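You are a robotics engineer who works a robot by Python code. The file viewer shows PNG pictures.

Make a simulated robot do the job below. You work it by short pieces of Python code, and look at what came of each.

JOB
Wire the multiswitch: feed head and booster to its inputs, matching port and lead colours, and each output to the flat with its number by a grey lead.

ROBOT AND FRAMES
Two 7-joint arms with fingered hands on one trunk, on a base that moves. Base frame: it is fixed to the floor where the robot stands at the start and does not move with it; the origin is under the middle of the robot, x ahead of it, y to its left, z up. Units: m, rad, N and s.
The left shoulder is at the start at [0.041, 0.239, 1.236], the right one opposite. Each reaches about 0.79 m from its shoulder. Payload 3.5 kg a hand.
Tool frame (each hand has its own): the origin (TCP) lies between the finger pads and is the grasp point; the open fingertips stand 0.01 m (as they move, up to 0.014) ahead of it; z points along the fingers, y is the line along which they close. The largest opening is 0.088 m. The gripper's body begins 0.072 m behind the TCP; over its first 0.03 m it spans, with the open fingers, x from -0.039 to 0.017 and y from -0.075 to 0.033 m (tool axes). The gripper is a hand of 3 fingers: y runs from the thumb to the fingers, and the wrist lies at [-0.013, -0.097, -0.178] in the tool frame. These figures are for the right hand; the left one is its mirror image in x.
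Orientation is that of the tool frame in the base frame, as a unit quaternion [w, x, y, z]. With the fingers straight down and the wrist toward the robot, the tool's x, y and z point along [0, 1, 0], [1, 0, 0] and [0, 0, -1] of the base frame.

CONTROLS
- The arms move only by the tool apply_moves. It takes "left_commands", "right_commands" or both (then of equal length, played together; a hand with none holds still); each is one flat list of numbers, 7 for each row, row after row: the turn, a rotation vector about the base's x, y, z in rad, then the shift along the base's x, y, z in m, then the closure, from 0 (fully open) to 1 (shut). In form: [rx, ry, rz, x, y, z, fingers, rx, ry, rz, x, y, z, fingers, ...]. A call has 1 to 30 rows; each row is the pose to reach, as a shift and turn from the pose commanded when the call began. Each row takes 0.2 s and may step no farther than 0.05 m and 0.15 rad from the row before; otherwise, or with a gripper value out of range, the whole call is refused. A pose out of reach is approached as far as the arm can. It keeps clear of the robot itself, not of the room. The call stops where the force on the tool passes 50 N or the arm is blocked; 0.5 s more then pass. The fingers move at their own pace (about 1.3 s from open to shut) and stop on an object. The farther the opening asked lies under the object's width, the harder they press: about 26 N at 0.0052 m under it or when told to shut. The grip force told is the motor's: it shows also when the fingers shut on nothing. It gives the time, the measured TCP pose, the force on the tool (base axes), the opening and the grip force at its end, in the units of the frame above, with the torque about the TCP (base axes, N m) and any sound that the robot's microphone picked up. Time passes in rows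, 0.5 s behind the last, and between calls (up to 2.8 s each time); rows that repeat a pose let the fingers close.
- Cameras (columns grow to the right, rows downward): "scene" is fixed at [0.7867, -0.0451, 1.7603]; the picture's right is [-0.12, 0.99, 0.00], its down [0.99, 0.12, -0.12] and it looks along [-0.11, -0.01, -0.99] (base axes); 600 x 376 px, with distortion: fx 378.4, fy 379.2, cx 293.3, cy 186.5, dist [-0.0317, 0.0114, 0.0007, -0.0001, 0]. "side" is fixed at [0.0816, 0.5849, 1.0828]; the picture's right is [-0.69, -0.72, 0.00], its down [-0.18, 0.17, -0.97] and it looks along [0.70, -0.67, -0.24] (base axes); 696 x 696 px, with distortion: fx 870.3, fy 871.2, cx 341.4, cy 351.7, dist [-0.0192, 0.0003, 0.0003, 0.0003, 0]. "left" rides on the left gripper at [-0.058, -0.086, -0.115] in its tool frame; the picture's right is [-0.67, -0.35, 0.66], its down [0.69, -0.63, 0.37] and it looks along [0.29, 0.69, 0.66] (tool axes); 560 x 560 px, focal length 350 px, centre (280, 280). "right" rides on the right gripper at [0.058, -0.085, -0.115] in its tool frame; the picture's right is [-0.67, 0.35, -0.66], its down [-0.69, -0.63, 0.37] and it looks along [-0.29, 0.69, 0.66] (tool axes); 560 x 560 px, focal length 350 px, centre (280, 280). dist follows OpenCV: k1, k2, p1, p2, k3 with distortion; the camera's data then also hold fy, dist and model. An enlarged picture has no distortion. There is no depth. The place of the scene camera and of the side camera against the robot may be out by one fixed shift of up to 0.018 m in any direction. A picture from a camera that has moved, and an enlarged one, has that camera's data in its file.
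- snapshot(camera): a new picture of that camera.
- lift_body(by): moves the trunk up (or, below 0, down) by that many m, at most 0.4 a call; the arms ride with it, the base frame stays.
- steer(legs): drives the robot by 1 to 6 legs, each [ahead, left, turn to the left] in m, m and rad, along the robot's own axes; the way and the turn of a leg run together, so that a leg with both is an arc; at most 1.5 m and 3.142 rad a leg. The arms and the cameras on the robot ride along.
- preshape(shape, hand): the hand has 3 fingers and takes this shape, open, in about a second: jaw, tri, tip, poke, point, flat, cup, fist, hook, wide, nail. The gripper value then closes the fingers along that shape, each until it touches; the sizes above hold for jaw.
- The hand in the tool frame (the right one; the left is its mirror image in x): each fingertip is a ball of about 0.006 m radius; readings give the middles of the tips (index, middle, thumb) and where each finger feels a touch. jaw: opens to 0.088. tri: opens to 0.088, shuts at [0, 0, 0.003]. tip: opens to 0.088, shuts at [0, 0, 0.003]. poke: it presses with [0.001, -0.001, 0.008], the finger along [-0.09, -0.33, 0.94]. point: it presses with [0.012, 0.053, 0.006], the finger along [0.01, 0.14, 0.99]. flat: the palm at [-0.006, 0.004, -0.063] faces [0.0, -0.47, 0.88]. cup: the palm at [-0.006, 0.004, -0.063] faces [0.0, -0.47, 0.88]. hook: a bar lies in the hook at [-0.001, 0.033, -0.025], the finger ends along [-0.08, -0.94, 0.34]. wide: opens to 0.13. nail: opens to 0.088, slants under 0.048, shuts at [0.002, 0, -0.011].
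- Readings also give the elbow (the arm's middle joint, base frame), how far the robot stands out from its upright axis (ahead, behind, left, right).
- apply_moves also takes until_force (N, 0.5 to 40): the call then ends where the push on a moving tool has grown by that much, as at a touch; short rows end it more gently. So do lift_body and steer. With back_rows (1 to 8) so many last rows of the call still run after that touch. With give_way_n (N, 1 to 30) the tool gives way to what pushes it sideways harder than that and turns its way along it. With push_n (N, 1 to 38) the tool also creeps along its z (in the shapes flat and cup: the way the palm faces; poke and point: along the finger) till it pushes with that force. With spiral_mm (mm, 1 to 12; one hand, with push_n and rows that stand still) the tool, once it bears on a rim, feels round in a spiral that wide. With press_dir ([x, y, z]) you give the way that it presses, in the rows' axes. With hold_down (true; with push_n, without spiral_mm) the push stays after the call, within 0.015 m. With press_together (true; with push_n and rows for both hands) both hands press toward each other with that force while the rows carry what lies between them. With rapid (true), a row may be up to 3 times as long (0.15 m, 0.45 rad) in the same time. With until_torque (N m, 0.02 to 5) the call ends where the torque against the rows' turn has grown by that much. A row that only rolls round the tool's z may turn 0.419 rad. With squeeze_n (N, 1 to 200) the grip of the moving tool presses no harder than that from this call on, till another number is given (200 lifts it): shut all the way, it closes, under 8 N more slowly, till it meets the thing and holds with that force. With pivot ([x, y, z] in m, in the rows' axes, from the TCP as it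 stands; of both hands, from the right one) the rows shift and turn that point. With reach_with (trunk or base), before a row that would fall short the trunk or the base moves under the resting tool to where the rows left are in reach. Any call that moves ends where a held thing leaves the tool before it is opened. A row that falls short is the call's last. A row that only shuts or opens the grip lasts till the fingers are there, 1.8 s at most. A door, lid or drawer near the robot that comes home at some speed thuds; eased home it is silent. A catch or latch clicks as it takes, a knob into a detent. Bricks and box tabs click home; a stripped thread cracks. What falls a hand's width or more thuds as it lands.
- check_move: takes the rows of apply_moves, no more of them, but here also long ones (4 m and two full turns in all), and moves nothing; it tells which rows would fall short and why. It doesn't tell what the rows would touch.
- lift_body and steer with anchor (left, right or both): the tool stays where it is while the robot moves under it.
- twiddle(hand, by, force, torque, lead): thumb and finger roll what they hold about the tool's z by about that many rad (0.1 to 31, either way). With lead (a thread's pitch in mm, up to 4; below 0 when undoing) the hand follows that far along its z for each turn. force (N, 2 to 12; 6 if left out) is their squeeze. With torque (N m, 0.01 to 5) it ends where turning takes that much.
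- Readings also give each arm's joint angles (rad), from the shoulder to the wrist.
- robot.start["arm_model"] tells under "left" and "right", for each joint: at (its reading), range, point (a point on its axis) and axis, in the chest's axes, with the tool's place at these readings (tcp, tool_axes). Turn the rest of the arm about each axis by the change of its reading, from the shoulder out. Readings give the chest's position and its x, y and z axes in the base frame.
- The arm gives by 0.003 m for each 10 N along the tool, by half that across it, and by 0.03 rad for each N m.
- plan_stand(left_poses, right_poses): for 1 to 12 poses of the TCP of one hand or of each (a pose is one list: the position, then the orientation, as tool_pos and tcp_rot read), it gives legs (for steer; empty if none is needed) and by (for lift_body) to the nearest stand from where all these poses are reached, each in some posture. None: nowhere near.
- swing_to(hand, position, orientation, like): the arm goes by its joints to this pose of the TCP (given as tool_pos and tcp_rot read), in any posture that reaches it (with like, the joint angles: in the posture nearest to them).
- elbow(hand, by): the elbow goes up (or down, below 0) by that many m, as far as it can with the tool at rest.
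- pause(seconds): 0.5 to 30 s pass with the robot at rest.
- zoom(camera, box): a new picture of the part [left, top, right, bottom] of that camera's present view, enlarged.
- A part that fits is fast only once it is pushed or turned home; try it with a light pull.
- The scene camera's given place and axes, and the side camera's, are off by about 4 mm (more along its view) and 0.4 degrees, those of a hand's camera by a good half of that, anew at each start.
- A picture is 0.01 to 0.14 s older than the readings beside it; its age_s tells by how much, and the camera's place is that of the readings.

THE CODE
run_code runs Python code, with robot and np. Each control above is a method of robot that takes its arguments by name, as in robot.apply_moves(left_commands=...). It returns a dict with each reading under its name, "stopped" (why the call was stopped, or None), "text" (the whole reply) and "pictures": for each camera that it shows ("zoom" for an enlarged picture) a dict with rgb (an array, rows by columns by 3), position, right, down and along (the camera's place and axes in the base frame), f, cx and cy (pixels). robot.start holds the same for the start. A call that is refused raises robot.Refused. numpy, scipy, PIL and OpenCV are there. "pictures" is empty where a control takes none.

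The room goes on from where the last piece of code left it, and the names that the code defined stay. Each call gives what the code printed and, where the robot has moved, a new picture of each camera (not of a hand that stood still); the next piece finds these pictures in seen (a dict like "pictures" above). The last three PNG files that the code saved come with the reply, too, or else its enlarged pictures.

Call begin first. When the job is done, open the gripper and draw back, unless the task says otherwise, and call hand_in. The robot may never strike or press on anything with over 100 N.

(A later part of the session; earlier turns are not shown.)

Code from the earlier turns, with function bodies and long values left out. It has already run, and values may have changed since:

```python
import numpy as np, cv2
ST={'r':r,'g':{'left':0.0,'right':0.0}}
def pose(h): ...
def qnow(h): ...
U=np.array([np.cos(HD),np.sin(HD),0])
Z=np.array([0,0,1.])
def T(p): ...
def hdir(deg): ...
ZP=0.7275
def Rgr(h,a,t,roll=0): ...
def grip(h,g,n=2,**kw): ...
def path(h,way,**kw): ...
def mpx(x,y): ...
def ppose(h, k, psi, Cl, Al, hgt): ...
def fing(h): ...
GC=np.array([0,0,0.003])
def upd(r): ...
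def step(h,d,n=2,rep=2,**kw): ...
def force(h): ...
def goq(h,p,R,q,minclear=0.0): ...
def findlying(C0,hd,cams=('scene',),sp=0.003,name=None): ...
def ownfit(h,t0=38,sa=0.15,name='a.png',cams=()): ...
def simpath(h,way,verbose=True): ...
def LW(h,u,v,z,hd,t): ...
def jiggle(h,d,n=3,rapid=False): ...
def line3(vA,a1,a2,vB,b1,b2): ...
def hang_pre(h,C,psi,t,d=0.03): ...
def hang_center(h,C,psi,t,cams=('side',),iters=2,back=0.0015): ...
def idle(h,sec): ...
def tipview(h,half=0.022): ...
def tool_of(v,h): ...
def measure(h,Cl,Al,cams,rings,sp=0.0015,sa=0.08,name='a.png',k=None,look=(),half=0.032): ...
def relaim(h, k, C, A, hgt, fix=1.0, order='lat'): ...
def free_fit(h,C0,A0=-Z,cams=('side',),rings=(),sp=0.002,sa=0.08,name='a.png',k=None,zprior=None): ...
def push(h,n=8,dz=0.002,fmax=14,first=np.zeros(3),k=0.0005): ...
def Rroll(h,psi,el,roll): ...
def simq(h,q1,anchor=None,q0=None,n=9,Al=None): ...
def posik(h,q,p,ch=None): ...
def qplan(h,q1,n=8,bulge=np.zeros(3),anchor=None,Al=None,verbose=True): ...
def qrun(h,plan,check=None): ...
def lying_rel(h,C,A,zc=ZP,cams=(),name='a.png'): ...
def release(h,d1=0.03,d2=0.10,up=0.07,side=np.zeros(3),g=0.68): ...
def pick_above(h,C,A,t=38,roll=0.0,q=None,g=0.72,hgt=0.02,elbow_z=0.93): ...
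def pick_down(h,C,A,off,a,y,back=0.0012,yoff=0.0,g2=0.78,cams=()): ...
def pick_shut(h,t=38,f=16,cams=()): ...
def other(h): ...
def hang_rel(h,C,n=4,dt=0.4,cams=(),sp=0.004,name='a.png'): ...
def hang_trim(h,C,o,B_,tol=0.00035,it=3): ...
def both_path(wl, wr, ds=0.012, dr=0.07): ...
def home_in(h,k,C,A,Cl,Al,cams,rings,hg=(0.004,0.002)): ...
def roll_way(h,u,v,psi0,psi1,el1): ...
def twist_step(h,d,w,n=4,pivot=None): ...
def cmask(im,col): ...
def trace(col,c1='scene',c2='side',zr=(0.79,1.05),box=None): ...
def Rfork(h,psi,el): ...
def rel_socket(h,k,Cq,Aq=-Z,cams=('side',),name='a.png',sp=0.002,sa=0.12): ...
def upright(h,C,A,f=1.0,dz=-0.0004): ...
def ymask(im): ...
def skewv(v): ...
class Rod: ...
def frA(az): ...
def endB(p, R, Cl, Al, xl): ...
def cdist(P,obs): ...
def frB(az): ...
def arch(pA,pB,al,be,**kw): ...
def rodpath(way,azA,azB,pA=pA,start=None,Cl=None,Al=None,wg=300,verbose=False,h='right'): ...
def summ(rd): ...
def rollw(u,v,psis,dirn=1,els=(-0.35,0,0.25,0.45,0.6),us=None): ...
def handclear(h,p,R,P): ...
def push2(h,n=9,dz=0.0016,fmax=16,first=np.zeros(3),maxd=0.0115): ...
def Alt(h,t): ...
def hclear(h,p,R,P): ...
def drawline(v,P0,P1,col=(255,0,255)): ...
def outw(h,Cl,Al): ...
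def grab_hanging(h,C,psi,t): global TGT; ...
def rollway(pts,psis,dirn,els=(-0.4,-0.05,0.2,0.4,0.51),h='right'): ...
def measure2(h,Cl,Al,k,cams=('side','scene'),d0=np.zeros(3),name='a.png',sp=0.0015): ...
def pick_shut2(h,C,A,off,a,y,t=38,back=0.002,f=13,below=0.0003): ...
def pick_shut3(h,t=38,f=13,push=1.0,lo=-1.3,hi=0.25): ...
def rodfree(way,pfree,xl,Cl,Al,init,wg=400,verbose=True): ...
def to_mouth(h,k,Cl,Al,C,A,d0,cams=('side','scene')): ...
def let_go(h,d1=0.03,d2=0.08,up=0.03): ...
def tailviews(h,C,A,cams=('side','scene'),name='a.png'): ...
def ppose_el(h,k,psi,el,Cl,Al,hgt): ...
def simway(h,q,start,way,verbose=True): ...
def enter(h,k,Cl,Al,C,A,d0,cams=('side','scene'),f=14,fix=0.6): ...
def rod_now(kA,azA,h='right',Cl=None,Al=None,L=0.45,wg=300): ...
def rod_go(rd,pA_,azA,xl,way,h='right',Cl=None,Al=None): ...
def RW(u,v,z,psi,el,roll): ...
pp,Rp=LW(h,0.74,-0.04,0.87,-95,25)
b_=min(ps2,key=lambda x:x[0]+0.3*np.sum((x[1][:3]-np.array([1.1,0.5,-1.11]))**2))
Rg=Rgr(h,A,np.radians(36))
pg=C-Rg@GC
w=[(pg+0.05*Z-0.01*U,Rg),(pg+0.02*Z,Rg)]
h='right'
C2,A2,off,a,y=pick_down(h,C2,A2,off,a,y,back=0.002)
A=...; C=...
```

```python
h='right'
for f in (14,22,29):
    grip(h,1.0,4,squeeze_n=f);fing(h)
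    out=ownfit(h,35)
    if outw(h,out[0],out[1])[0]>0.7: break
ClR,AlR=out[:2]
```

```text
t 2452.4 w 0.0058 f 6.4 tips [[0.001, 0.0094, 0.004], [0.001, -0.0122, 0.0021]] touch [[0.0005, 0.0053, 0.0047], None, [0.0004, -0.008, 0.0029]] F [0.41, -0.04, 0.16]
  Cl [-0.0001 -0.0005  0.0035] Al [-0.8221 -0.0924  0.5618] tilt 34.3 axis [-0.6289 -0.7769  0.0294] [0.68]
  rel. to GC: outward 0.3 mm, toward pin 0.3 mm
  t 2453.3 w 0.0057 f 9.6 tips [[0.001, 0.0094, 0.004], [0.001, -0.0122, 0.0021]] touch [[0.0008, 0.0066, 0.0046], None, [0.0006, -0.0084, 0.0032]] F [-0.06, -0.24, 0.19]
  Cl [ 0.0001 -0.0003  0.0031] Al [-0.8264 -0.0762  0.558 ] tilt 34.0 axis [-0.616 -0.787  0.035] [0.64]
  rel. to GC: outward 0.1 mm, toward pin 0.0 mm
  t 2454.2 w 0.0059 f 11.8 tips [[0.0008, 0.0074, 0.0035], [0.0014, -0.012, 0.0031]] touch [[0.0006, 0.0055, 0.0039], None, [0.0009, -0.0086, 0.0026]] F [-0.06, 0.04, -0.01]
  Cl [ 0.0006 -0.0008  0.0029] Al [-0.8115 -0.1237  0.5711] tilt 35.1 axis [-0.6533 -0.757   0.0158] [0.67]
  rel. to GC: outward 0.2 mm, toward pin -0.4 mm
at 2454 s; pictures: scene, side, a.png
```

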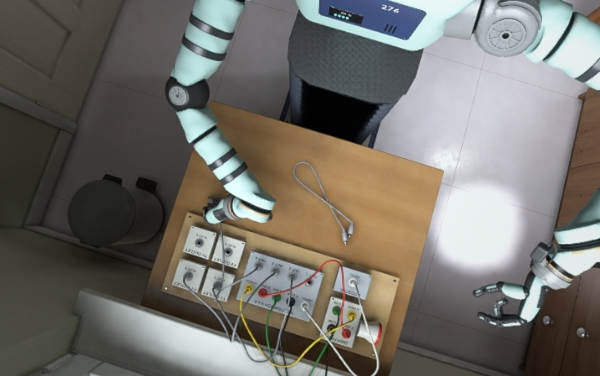

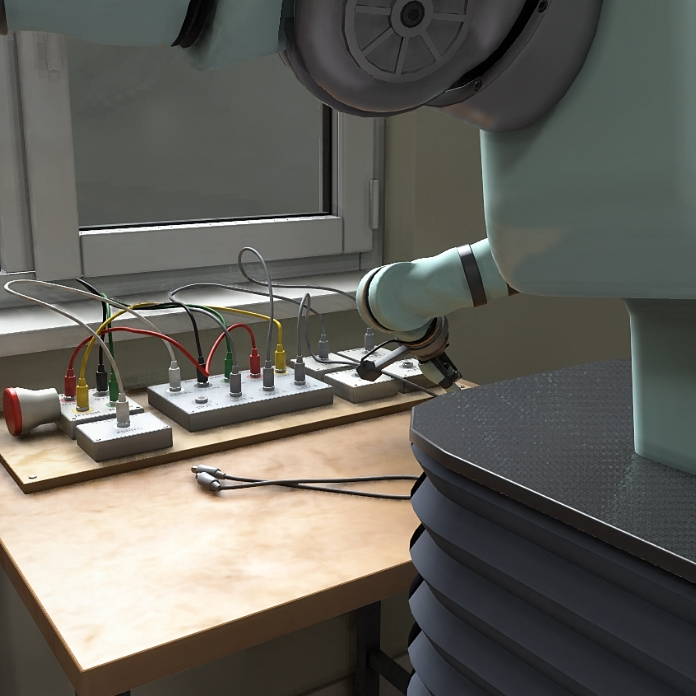

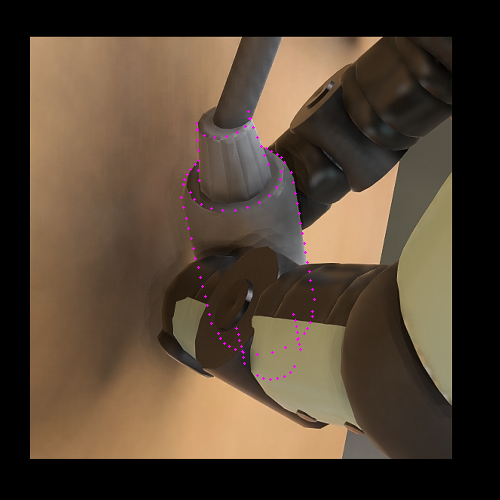

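```python
h='right'
grip(h,1.0,1,squeeze_n=10)
step(h,-0.004*Z,n=2,rep=1);grip(h,0.78,4)
cmd=[]
for i in range(1,5): cmd+=[0,0,0,0,0,float(-0.005*i/4),ST['g'][h]]
r=upd(robot.apply_moves(right_commands=cmd,until_force=2.5));print('  down:',(r['stopped'] or '')[:30],r.get(h+'_touch'),np.round(force(h),1))
upd(robot.pause(seconds=0.5));fing(h)
C2,A2,off,a,y=lying_rel(h,C2,A2,ZP,name='b.png')
if -0.0015<off@a<0.0035 and abs(off@y)<0.004 and off[2]>-0.001:
    ClR,AlR,C,A,ok=pick_shut3(h,t=36,f=14,lo=-1.7,hi=-0.3,push=2.4);print(ok)
```

```text
down: stopped in row 4 (right hand): [[0.0033, 0.0171, 0.0116], None, None] [0.5 0.1 1.2]
  t 2459.4 w 0.017 f 0.0 tips [[-0.0007, 0.015, 0.004], [-0.0002, -0.0172, 0.0031]] touch None F [0.09, -0.12, 0.89]
  plug [ 0.771  -0.1327  0.7268] head -134.7 [0.44] | along -2.5, toward index -2.5, below -1.2 yaw err -11.1
at 2459 s; pictures: scene, right, side, b.png
```

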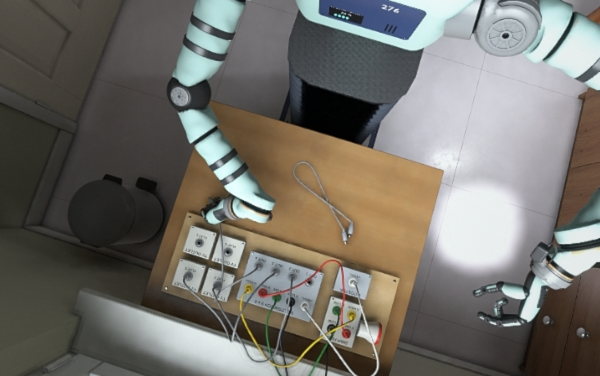

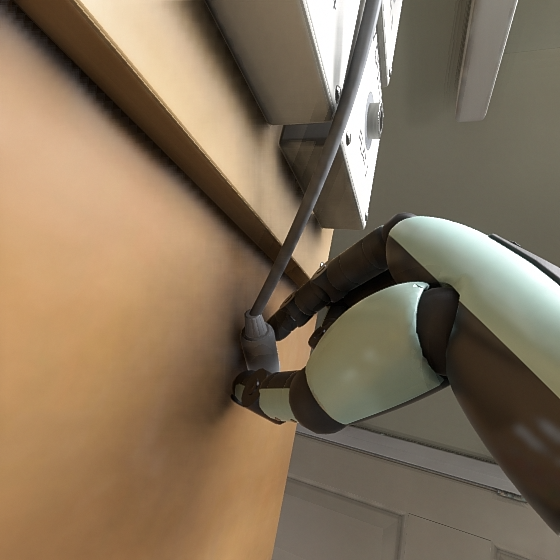

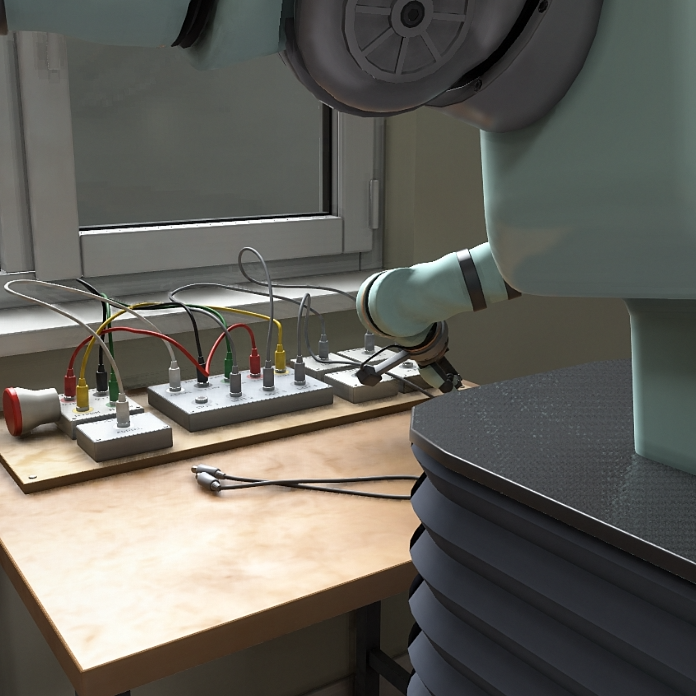

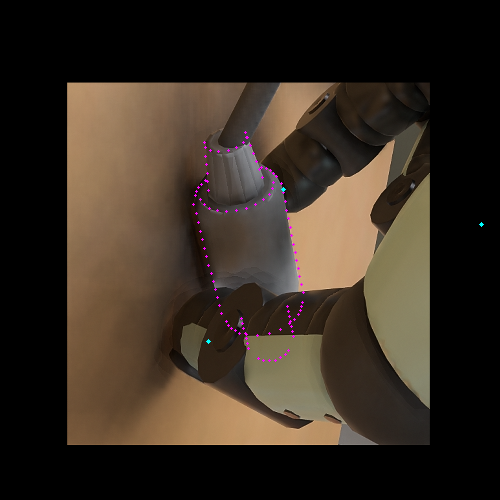

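```python
h='right'
grip(h,0.74,2);step(h,0.018*Z,n=3)
Rg=Rgr(h,A2,np.radians(36));pg=np.r_[C2[:2],ZP]-Rg@GC
r=path(h,[(pg+0.02*Z,Rg)],ds=0.006,dr=0.05);upd(robot.pause(seconds=0.5));print(qnow(h))
C2,A2,off,a,y=lying_rel(h,C2,A2,ZP)
C3,A3,vw=findlying(C2,A2)
```

```text
[ 1.077  0.436 -1.147  1.087  1.344 -2.412  2.306]
  plug [ 0.7706 -0.1323  0.7271] head -131.5 [0.52] | along 0.9, toward index 1.1, below 17.4 yaw err 3.4
  lying [ 0.7713 -0.1332  0.7275] -130.0 [0.49]
at 2463 s; pictures: scene, right, side, a.png
```

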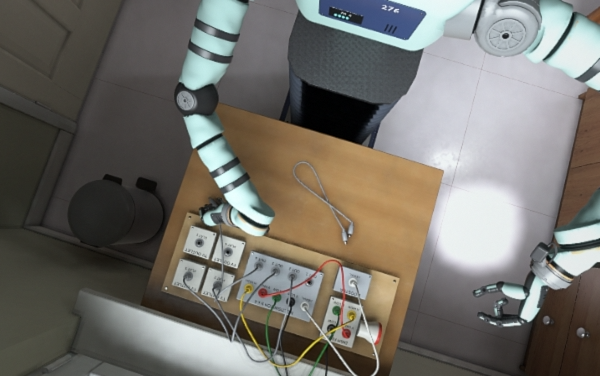

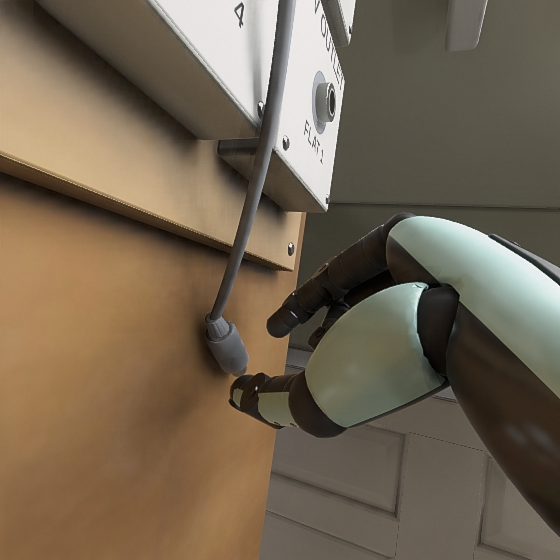

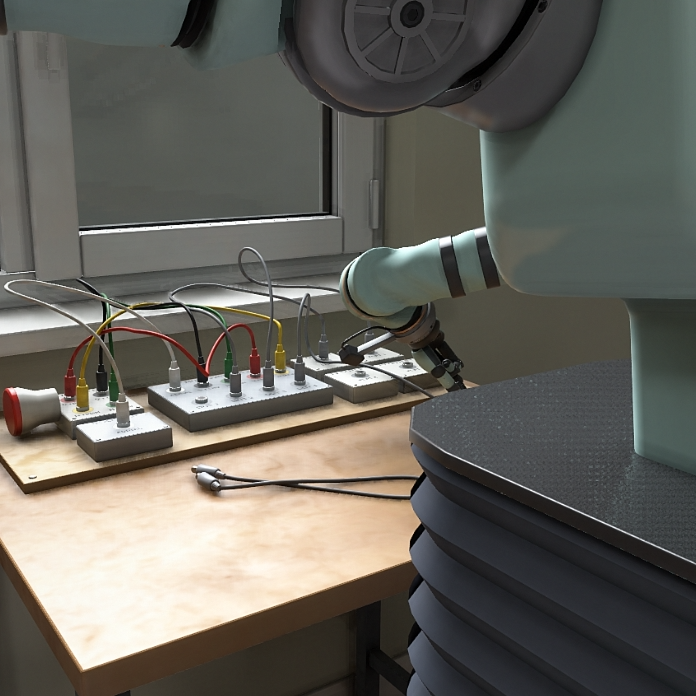

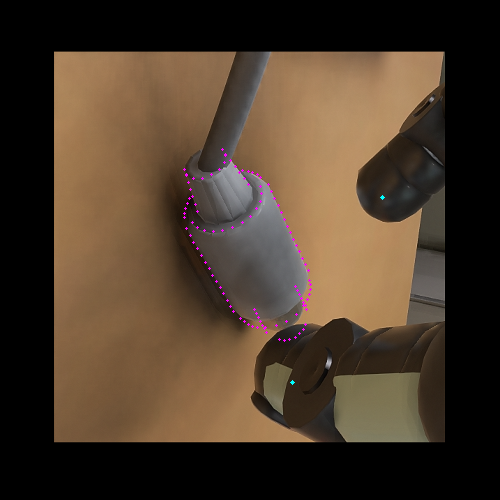

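```python
h='right'
C2,A2,off,a,y=pick_down(h,C2,A2,off,a,y,back=0.0028)
fing(h)
if -0.0015<off@a<0.004 and abs(off@y)<0.004 and off[2]>-0.001:
    ClR,AlR,C,A,ok=pick_shut3(h,t=36,f=14,lo=-1.7,hi=-0.3,push=2.0);print(ok)
```

```text
down: stopped in row 10 (right hand) None [-0.5 -0.3 -1.1]
  plug [ 0.7703 -0.1309  0.7263] head -133.7 [0.42] | along 1.4, toward index -1.6, below -2.1 yaw err 1.1
  t 2467.1 w 0.0203 f 0.1 tips [[0.0006, 0.0174, 0.0037], [0.0003, -0.0178, 0.003]] touch None F [0.21, -0.1, -0.24]
  t 2469.1 w 0.0059 f 2.6 tips [[-0.0002, 0.0092, 0.0041], [0.0008, -0.0118, 0.0029]] touch [[0.0008, 0.008, 0.0065], None, [-0.0002, -0.0064, 0.0027]] F [0.36, -0.01, 2.07]
  Cl [-0.0025  0.0002  0.0041] Al [-0.8281 -0.0091  0.5605] tilt 34.1 axis [-0.7114 -0.7019  0.0342] [0.63]
  rel. to GC: outward -0.5 mm, toward pin 2.7 mm
  t 2471.1 w 0.0036 f 6.2 tips [[0.0012, 0.0109, 0.0039], [0.0003, -0.0112, 0.0027]] touch [[0.0008, 0.0072, 0.004], None, [0.0005, -0.0064, 0.0033]] F [0.07, 0.0, -0.17]
  Cl [-0.0022  0.0001  0.0042] Al [-0.8211 -0.0154  0.5705] tilt 34.8 axis [-0.7161 -0.6976  0.0222] [0.64]
  rel. to GC: outward -0.3 mm, toward pin 2.4 mm
True
at 2471 s; pictures: scene, right, side, b.png, a.png
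```

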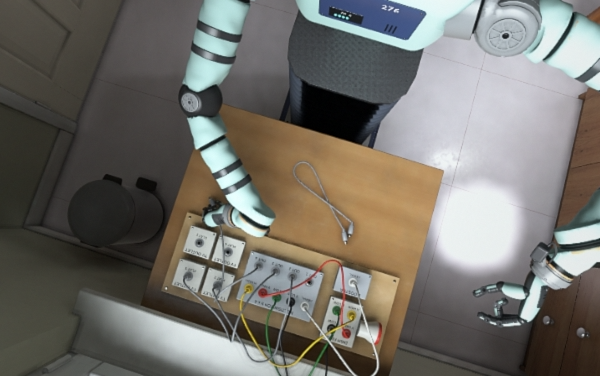

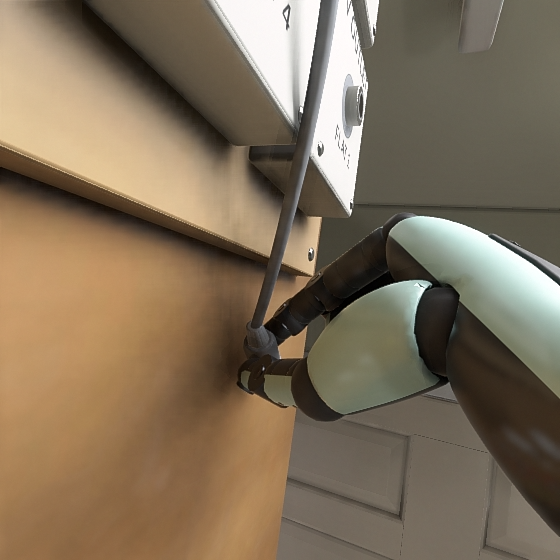

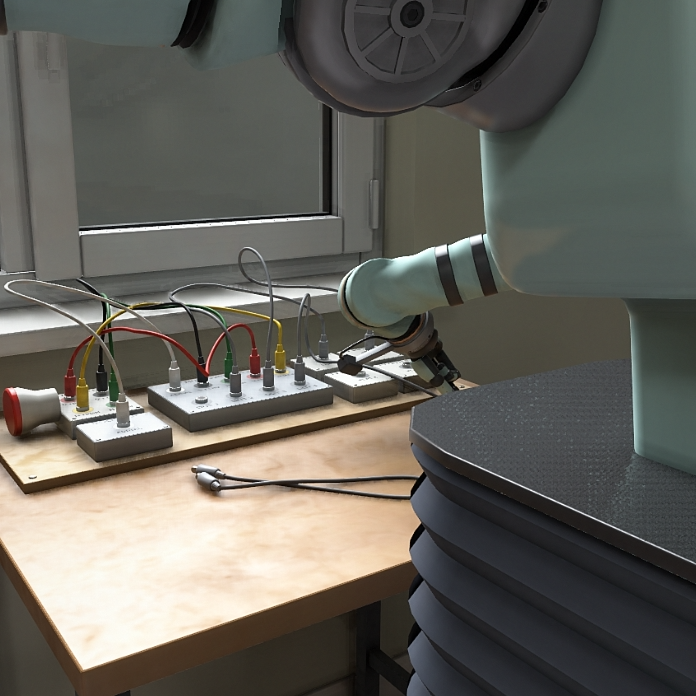

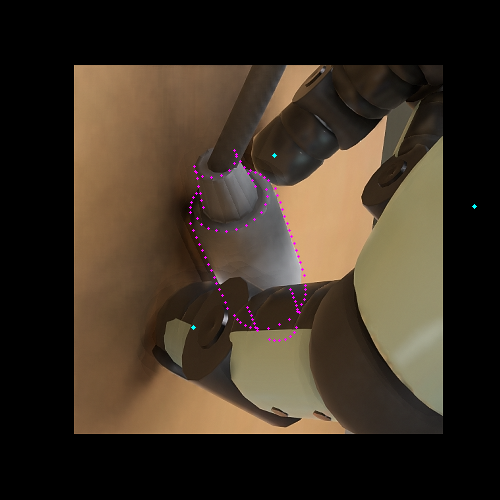

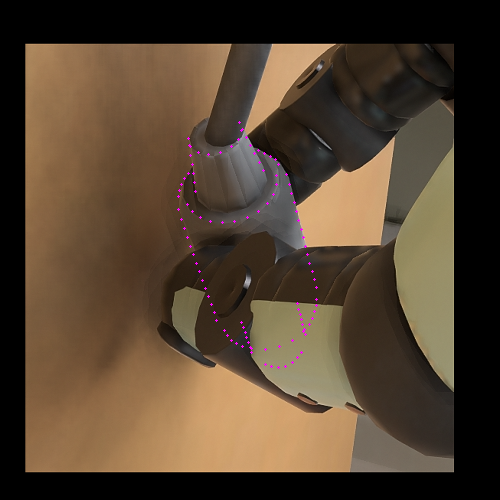

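```python
h='right'
way=[LW(h,0.76,-0.15,0.745,-138,30),LW(h,0.745,-0.18,0.752,-143,29)]
simpath(h,way)
r=path(h,way,ds=0.008,dr=0.04);print(r['stopped'],force(h),qnow(h));fing(h)
out=ownfit(h,35);ClR,AlR=out[:2]
p,R=pose(h);vs=tailviews(h,p+R@ClR,R@AlR,name='b.png')
```

```text
[ 0.76 -0.15  0.74] [ 1.01  0.54 -1.11  1.24  1.33 -2.38  2.39] err 0.0 clear -0.012 elbow [ 0.55 -0.22  0.99]
   [ 0.74 -0.18  0.75] [ 0.96  0.63 -1.06  1.33  1.42 -2.46  2.51] err 0.0 clear -0.005 elbow [ 0.54 -0.25  0.99]
None [ 0.5375 -0.7149 -0.2   ] [ 0.956  0.634 -1.054  1.346  1.422 -2.473  2.51 ]
  t 2473.4 w 0.0037 f 6.5 tips [[0.0012, 0.0109, 0.0039], [0.0003, -0.0112, 0.0027]] touch [[0.0008, 0.0068, 0.0041], None, [0.0, -0.0055, 0.003]] F [0.4, -0.8, -0.2]
  Cl [-0.0018 -0.0003  0.0033] Al [-0.8128 -0.0097  0.5824] tilt 35.6 axis [-0.7991 -0.5899 -0.1159] [0.76]
  rel. to GC: outward -0.8 mm, toward pin 1.7 mm
[(560, 560, 3), (696, 696, 3), (377, 600, 3)]
at 2473 s; pictures: scene, right, side, a.png, b.png
```

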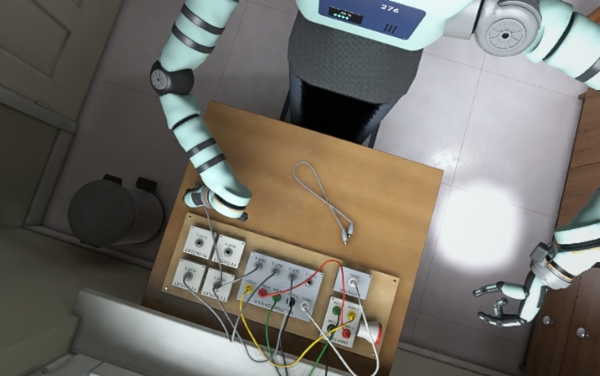

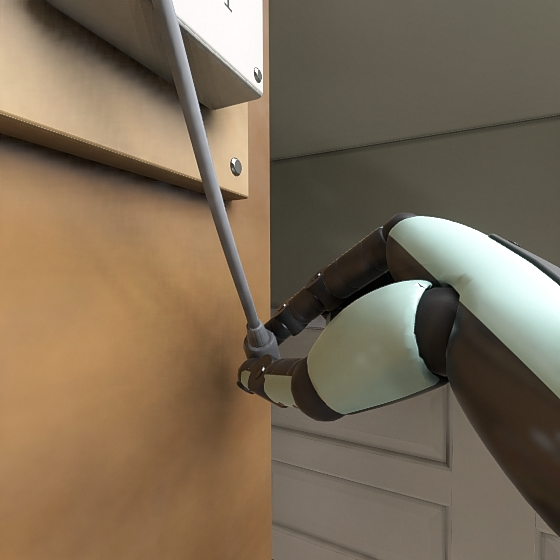

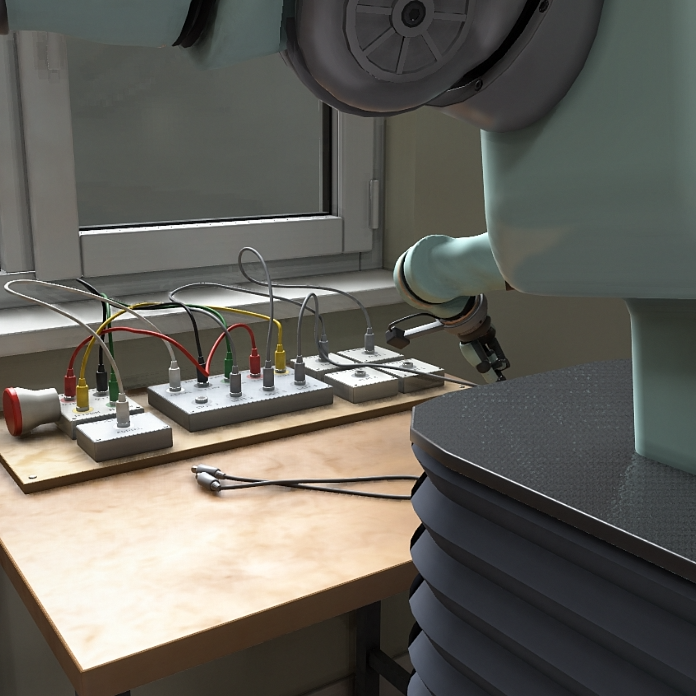

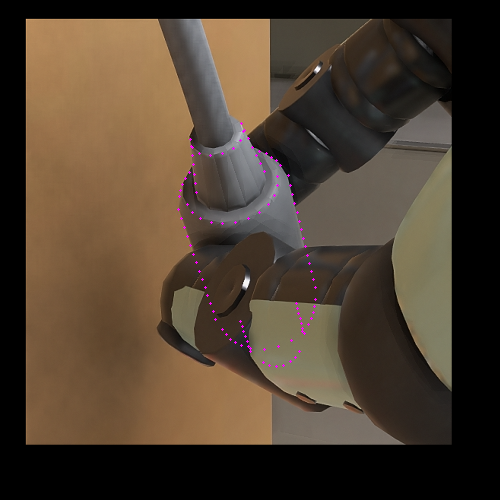

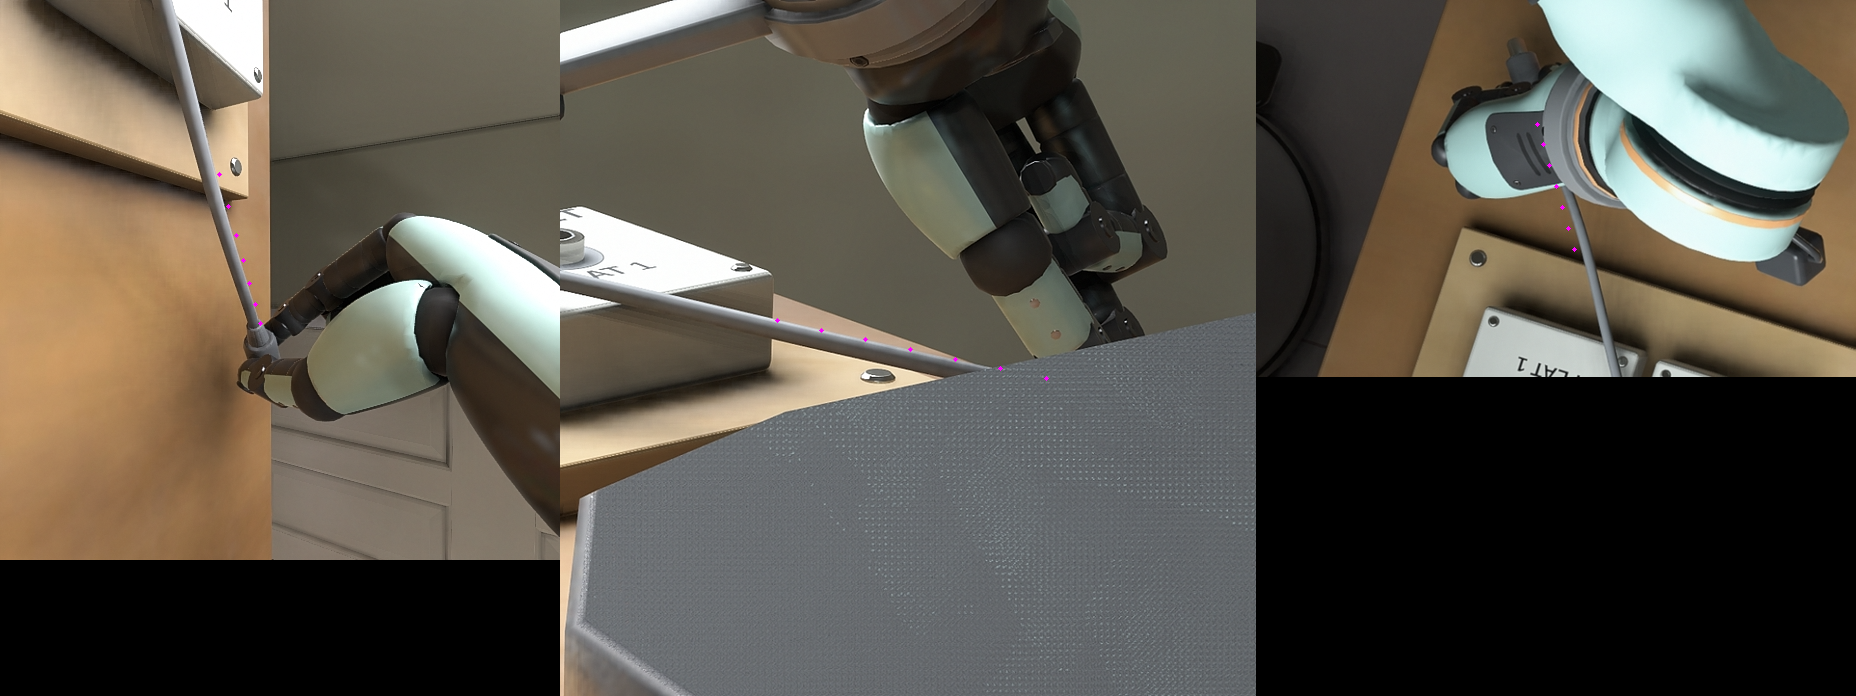

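```python
h='right';k='F4'
grip(h,1.0,2,squeeze_n=24);fing(h)
rd,pA4,xl=rod_now('O4',130);print(summ(rd),xl)
for ps_ in (0.5,0.8):
    way=[LW(h,0.76,-0.175,0.80,-143,10),LW(h,0.78,-0.15,0.86,-142,-15),LW(h,0.83,-0.10,0.86,np.degrees(ps_)-180,-40),ppose(h,k,ps_,ClR,AlR,0.03),ppose(h,k,ps_,ClR,AlR,-0.009)]
    rod_go(rd,pA4,130,xl,way);simpath(h,way)
way=[LW(h,0.76,-0.175,0.80,-143,10),LW(h,0.78,-0.15,0.86,-142,-15)]
r=path(h,way,ds=0.015,dr=0.08);print(r['stopped'],force(h),qnow(h));fing(h)
out=ownfit(h,35);ClR,AlR=out[:2]
```

```text
t 2473.9 w 0.0046 f 11.1 tips [[0.003, 0.0104, 0.004], [-0.0002, -0.0097, 0.0033]] touch [[0.0027, 0.0066, 0.0039], None, [0.0018, -0.0065, 0.0031]] F [-0.11, 0.07, 0.13]
q1 [ 0.9  -0.03  0.87] mid [ 0.94 -0.13  0.85] q3 [ 0.86 -0.13  0.78] u[0.76 0.94] E 21 [0.4711 0.5771 0.6671]
    q1 [ 0.9  -0.01  0.89] mid [ 0.94 -0.1   0.92] q3 [ 0.87 -0.12  0.85] u[0.77 0.94] E 21
    q1 [0.89 0.02 0.9 ] mid [ 0.93 -0.03  0.99] q3 [ 0.87 -0.09  0.93] u[0.79 0.93] E 26
    q1 [0.89 0.04 0.91] mid [0.91 0.04 1.01] q3 [ 0.89 -0.04  0.96] u[0.84 0.92] E 28
    q1 [0.87 0.05 0.9 ] mid [0.87 0.05 1.01] q3 [ 0.89 -0.02  0.94] u[0.86 0.90] E 23
    q1 [0.88 0.03 0.9 ] mid [ 0.89 -0.    1.  ] q3 [ 0.9  -0.04  0.9 ] u[0.87 0.91] E 19
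   [ 0.76 -0.18  0.8 ] [ 0.91  0.81 -0.95  1.66  1.33 -2.3   2.56] err 0.0 clear 0.043 elbow [ 0.52 -0.3   1.01]
   [ 0.78 -0.15  0.86] [ 0.82  0.95 -0.81  1.93  1.1  -1.99  2.6 ] err 0.0 clear 0.103 elbow [ 0.5  -0.33  1.02]
   [ 0.83 -0.1   0.86] [ 0.78  0.79 -0.83  1.85  0.64 -1.75  2.87] err 0.0 clear 0.053 elbow [ 0.5  -0.3   0.98]
   [ 0.88 -0.05  0.82] [ 0.77  0.57 -0.89  1.53  0.15 -1.38  2.97] err 0.0 clear 0.008 elbow [ 0.5  -0.25  0.94]
   [ 0.88 -0.05  0.78] [ 0.72  0.5  -0.88  1.4   0.02 -1.26  2.97] err 0.0 clear -0.031 elbow [ 0.49 -0.23  0.93]
    q1 [ 0.9  -0.01  0.89] mid [ 0.94 -0.1   0.92] q3 [ 0.87 -0.12  0.85] u[0.77 0.94] E 21
    q1 [0.89 0.02 0.9 ] mid [ 0.93 -0.03  0.99] q3 [ 0.87 -0.09  0.93] u[0.79 0.93] E 26
    q1 [0.88 0.05 0.91] mid [0.91 0.05 1.  ] q3 [ 0.88 -0.04  0.96] u[0.83 0.92] E 29
    q1 [0.87 0.05 0.9 ] mid [0.87 0.05 1.01] q3 [ 0.89 -0.02  0.94] u[0.86 0.90] E 24
    q1 [0.88 0.03 0.9 ] mid [ 0.89 -0.    1.  ] q3 [ 0.9  -0.04  0.9 ] u[0.87 0.91] E 20
   [ 0.76 -0.18  0.8 ] [ 0.91  0.81 -0.95  1.66  1.33 -2.3   2.56] err 0.0 clear 0.043 elbow [ 0.52 -0.3   1.01]
   [ 0.78 -0.15  0.86] [ 0.82  0.95 -0.81  1.93  1.1  -1.99  2.6 ] err 0.0 clear 0.103 elbow [ 0.5  -0.33  1.02]
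   [ 0.83 -0.1   0.86] [ 0.73  0.91 -0.79  1.87  0.6  -1.33  2.49] err 0.0 clear 0.053 elbow [ 0.48 -0.33  1.  ]
   [ 0.88 -0.05  0.82] [ 0.71  0.67 -0.82  1.55  0.14 -0.94  2.6 ] err 0.0 clear 0.008 elbow [ 0.49 -0.28  0.95]
   [ 0.88 -0.05  0.78] [ 0.69  0.61 -0.84  1.42  0.   -0.84  2.64] err 0.0 clear -0.031 elbow [ 0.48 -0.26  0.94]
None [1.082 0.198 0.   ] [ 0.824  0.956 -0.808  1.948  1.115 -2.     2.615]
  t 2476.5 w 0.0044 f 10.4 tips [[0.0005, 0.01, 0.0045], [0.0012, -0.0113, 0.003]] touch [[0.0003, 0.0063, 0.004], None, [0.0015, -0.0077, 0.0023]] F [1.1, 0.0, 0.0]
  Cl [-0.0016 -0.0007  0.0025] Al [-0.852  -0.0182  0.5232] tilt 31.6 axis [-0.5559 -0.4034 -0.7268] [0.83]
  rel. to GC: outward -1.2 mm, toward pin 1.1 mm
at 2477 s; pictures: scene, right, side, a.png
```

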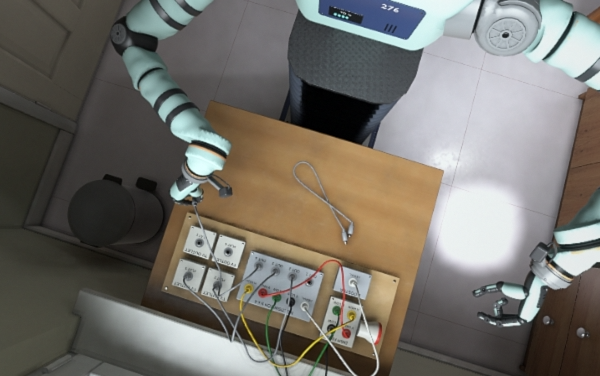

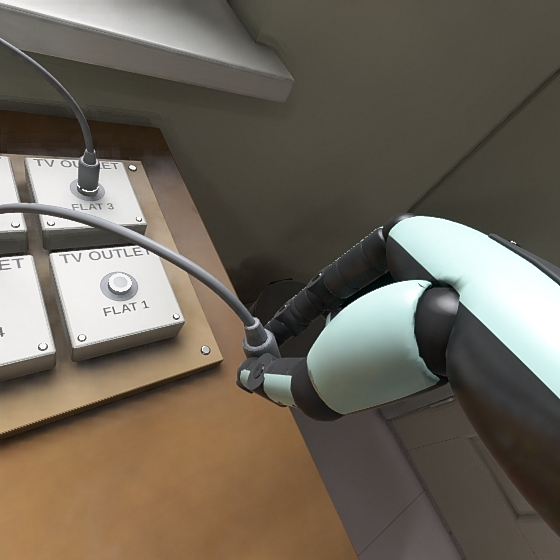

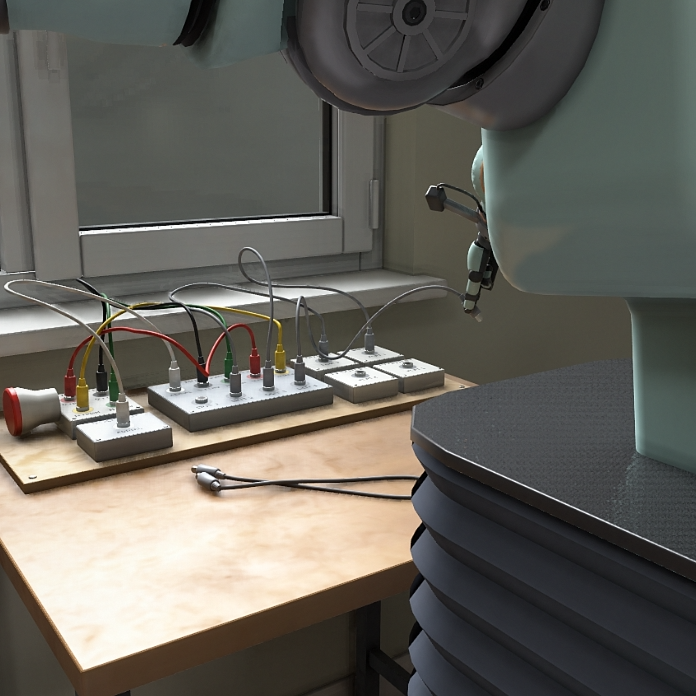

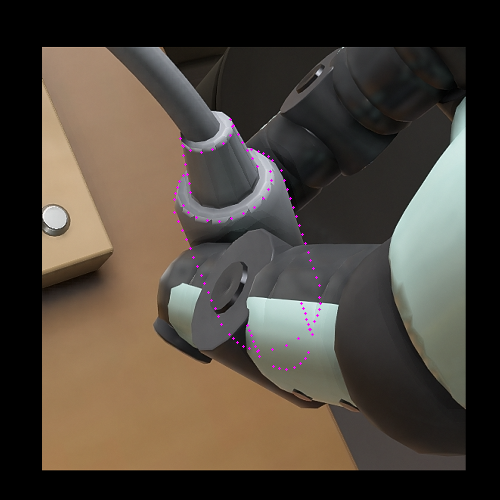

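```python
h='right';k='F4'
way=[LW(h,0.775,-0.135,0.95,-138,-28),LW(h,0.81,-0.10,0.96,-135,-42)]
simpath(h,way)
r=path(h,way,ds=0.015,dr=0.08);print(r['stopped'],force(h),qnow(h));fing(h)
out=ownfit(h,30);ClR,AlR=out[:2]
```

```text
[ 0.78 -0.14  0.95] [ 0.82  1.08 -0.66  2.15  1.15 -1.9   2.61] err 0.0 clear 0.193 elbow [ 0.48 -0.36  1.05]
   [ 0.81 -0.1   0.96] [ 0.78  1.   -0.63  2.09  0.88 -1.6   2.55] err 0.0 clear 0.153 elbow [ 0.48 -0.35  1.03]
None [ 0.036  -0.1967 -0.1   ] [ 0.796  1.002 -0.632  2.098  0.89  -1.627  2.562]
  t 2479.5 w 0.0043 f 11.2 tips [[0.0005, 0.01, 0.0045], [-0.0004, -0.0107, 0.0027]] touch [[0.0003, 0.0077, 0.0047], None, [0.0001, -0.0073, 0.0027]] F [0.0, -0.2, -0.1]
  Cl [-0.0021 -0.0004  0.0026] Al [-0.8779 -0.0068  0.4787] tilt 28.6 axis [-0.2395 -0.2337 -0.9423] [0.71]
  rel. to GC: outward -1.3 mm, toward pin 1.7 mm
at 2480 s; pictures: scene, right, side, a.png
```

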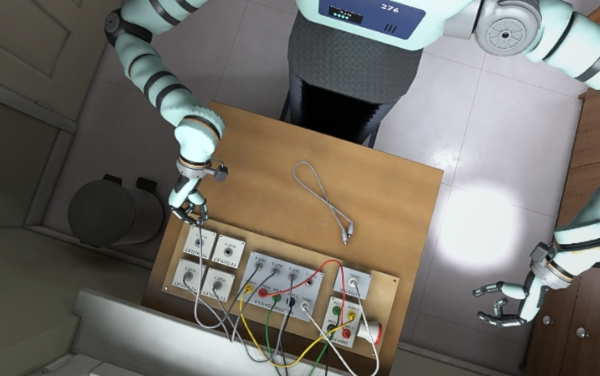

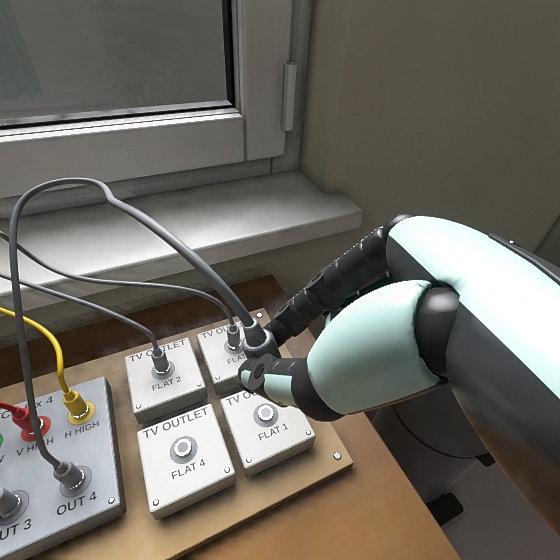

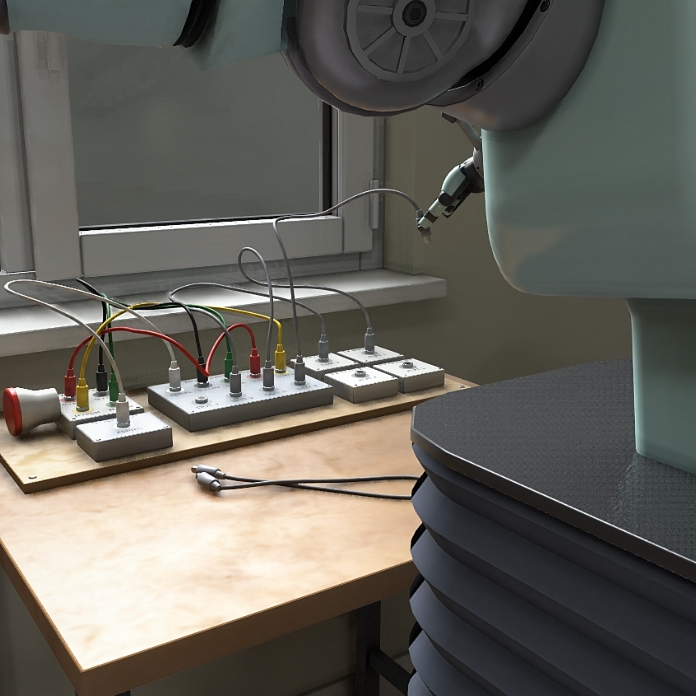

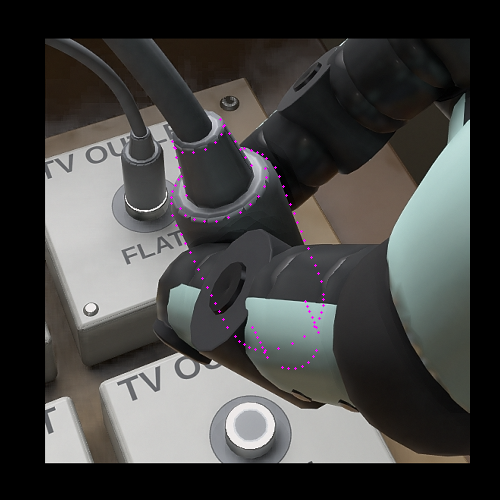

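```python
h='right';k='F4'
p1,R1=ppose(h,k,0.75,ClR,AlR,0.02)
w=[LW(h,0.85,-0.07,0.88,-137,-52),(p1-0.008*hdir(43)+0.02*Z,R1),(p1,R1)]
simpath(h,w+[ppose(h,k,0.75,ClR,AlR,-0.01)])
r=path(h,w,ds=0.015,dr=0.08);print(r['stopped'],force(h),qnow(h));upd(robot.pause(seconds=0.5))
out=ownfit(h,26,name='b.png');ClR,AlR=out[:2]
ClR,AlR,C,A,d0=measure2(h,ClR,AlR,k)
```

```text
[ 0.85 -0.07  0.88] [ 0.7   0.8  -0.74  1.84  0.39 -1.25  2.6 ] err 0.0 clear 0.073 elbow [ 0.48 -0.31  0.97]
   [ 0.87 -0.06  0.82] [ 0.64  0.66 -0.77  1.58 -0.03 -0.91  2.74] err 0.0 clear 0.018 elbow [ 0.47 -0.28  0.94]
   [ 0.88 -0.05  0.8 ] [ 0.64  0.61 -0.78  1.49 -0.1  -0.85  2.76] err 0.0 clear -0.002 elbow [ 0.47 -0.26  0.93]
   [ 0.88 -0.05  0.77] [ 0.63  0.56 -0.79  1.39 -0.23 -0.77  2.81] err 0.0 clear -0.032 elbow [ 0.47 -0.25  0.92]
None [-0.1967 -0.036   0.8   ] [ 0.559  0.522 -0.623  1.503 -0.106 -0.806  2.571]
  Cl [-0.0024 -0.0002  0.0029] Al [-0.894  -0.0041  0.448 ] tilt 26.6 axis [-0.0262 -0.0175 -0.9995] [0.75]
  rel. to GC: outward -1.2 mm, toward pin 2.1 mm
  Cl [-0.0025 -0.0004  0.0026] tilt 26.0 outw -1.4 pin 2.1 [0.43] axis(hand) [-0.0415 -0.0165 -0.999 ] | fixed cams: shift [1.  2.5 0.4] axis [-0.0096 -0.0134 -0.9999] [0.6, 0.34]
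  tip - socket (mm) [-1.1  3.  17.5]
at 2484 s; pictures: scene, right, side, b.png, a.png
```

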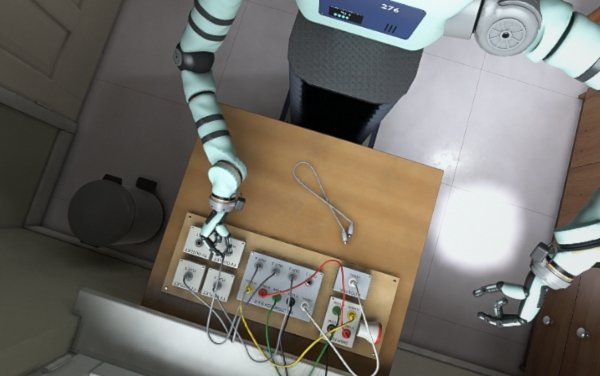

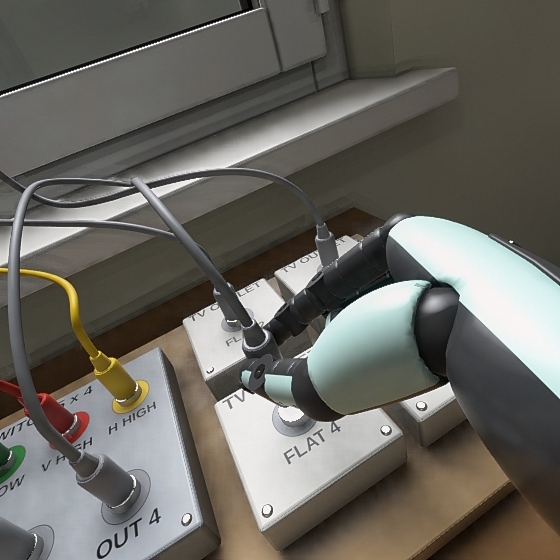

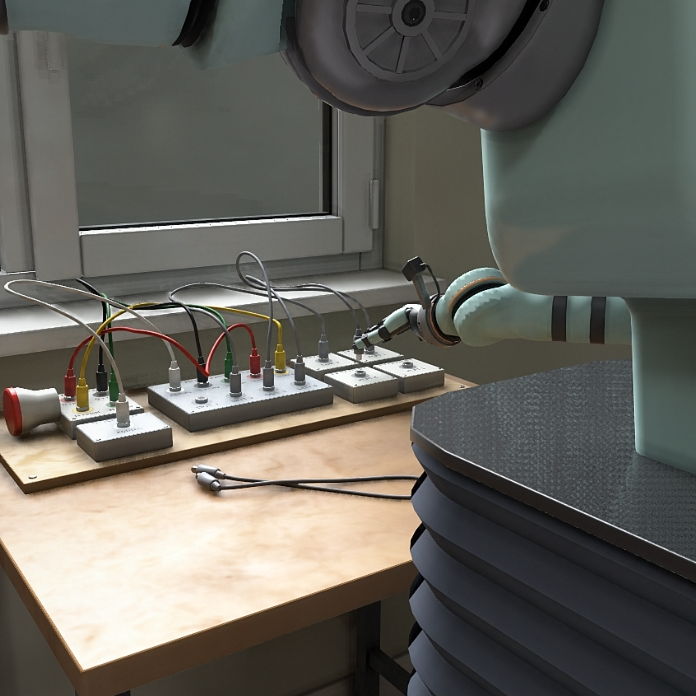

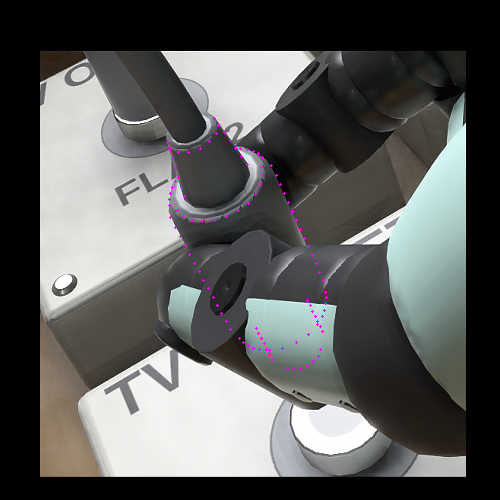

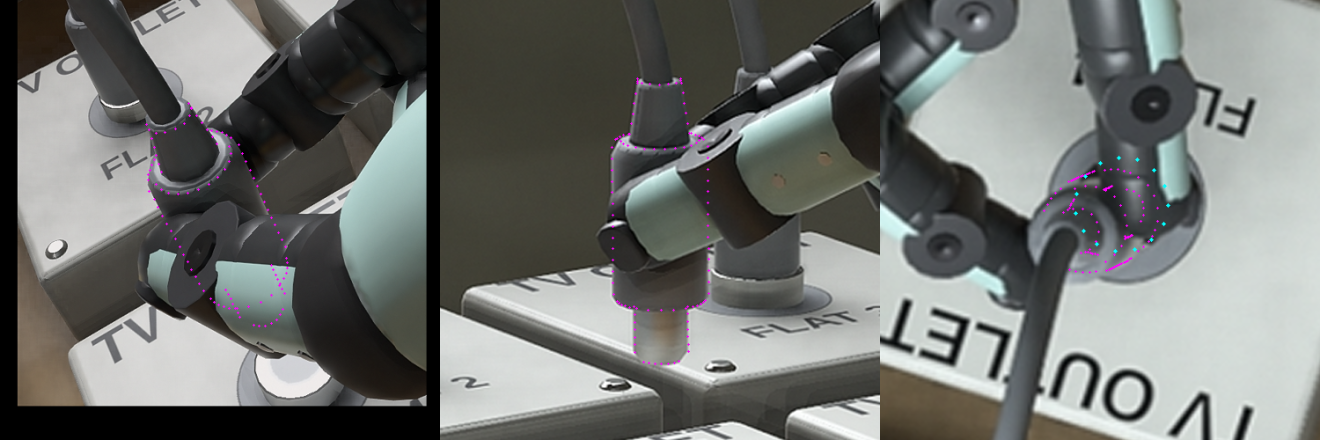

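```python
ClR,AlR,C,A,d0=enter(h,k,ClR,AlR,C,A,d0,f=13);print(qnow(h))
```

```text
moved [  0.9  -3.2 -14.6] F [ 0.5  0.  -0.7] None
  Cl [-0.0022 -0.0002  0.0026] tilt 27.1 outw -1.3 pin 1.8 [0.44] axis(hand) [-0.0053 -0.0161 -0.9999] | fixed cams: shift [-0.4  0.8  0.7] axis [-0.0068 -0.0058 -1.    ] [0.53, 0.27]
  tip - socket (mm) [ 1.5 -0.8  2.5]
  Cl [-0.0021 -0.0007  0.0028] tilt 25.1 outw -1.1 pin 1.9 [0.44] axis(hand) [-0.0843  0.0151 -0.9963] | fixed cams: shift [-1.2  2.3  1. ] axis [-0.042   0.0078 -0.9991] [0.5, 0.26]
  tip - socket (mm) [-1.1  0.3  3.1]
  F [-0.  -0.5  3. ] 13.4
  Cl [-0.0014 -0.0003  0.0026] tilt 26.7 outw -1.0 pin 1.1 [0.45] axis(hand) [-0.0483  0.0209 -0.9986] | fixed cams: shift [0.2 1.5 1. ] axis [-0.0487  0.0157 -0.9987] [0.5, 0.27]
  tip - socket (mm) [-0.7  1.   0.9]
[ 0.548  0.494 -0.614  1.431 -0.194 -0.73   2.59 ]
at 2488 s; pictures: scene, right, side, b.png, a.png
```

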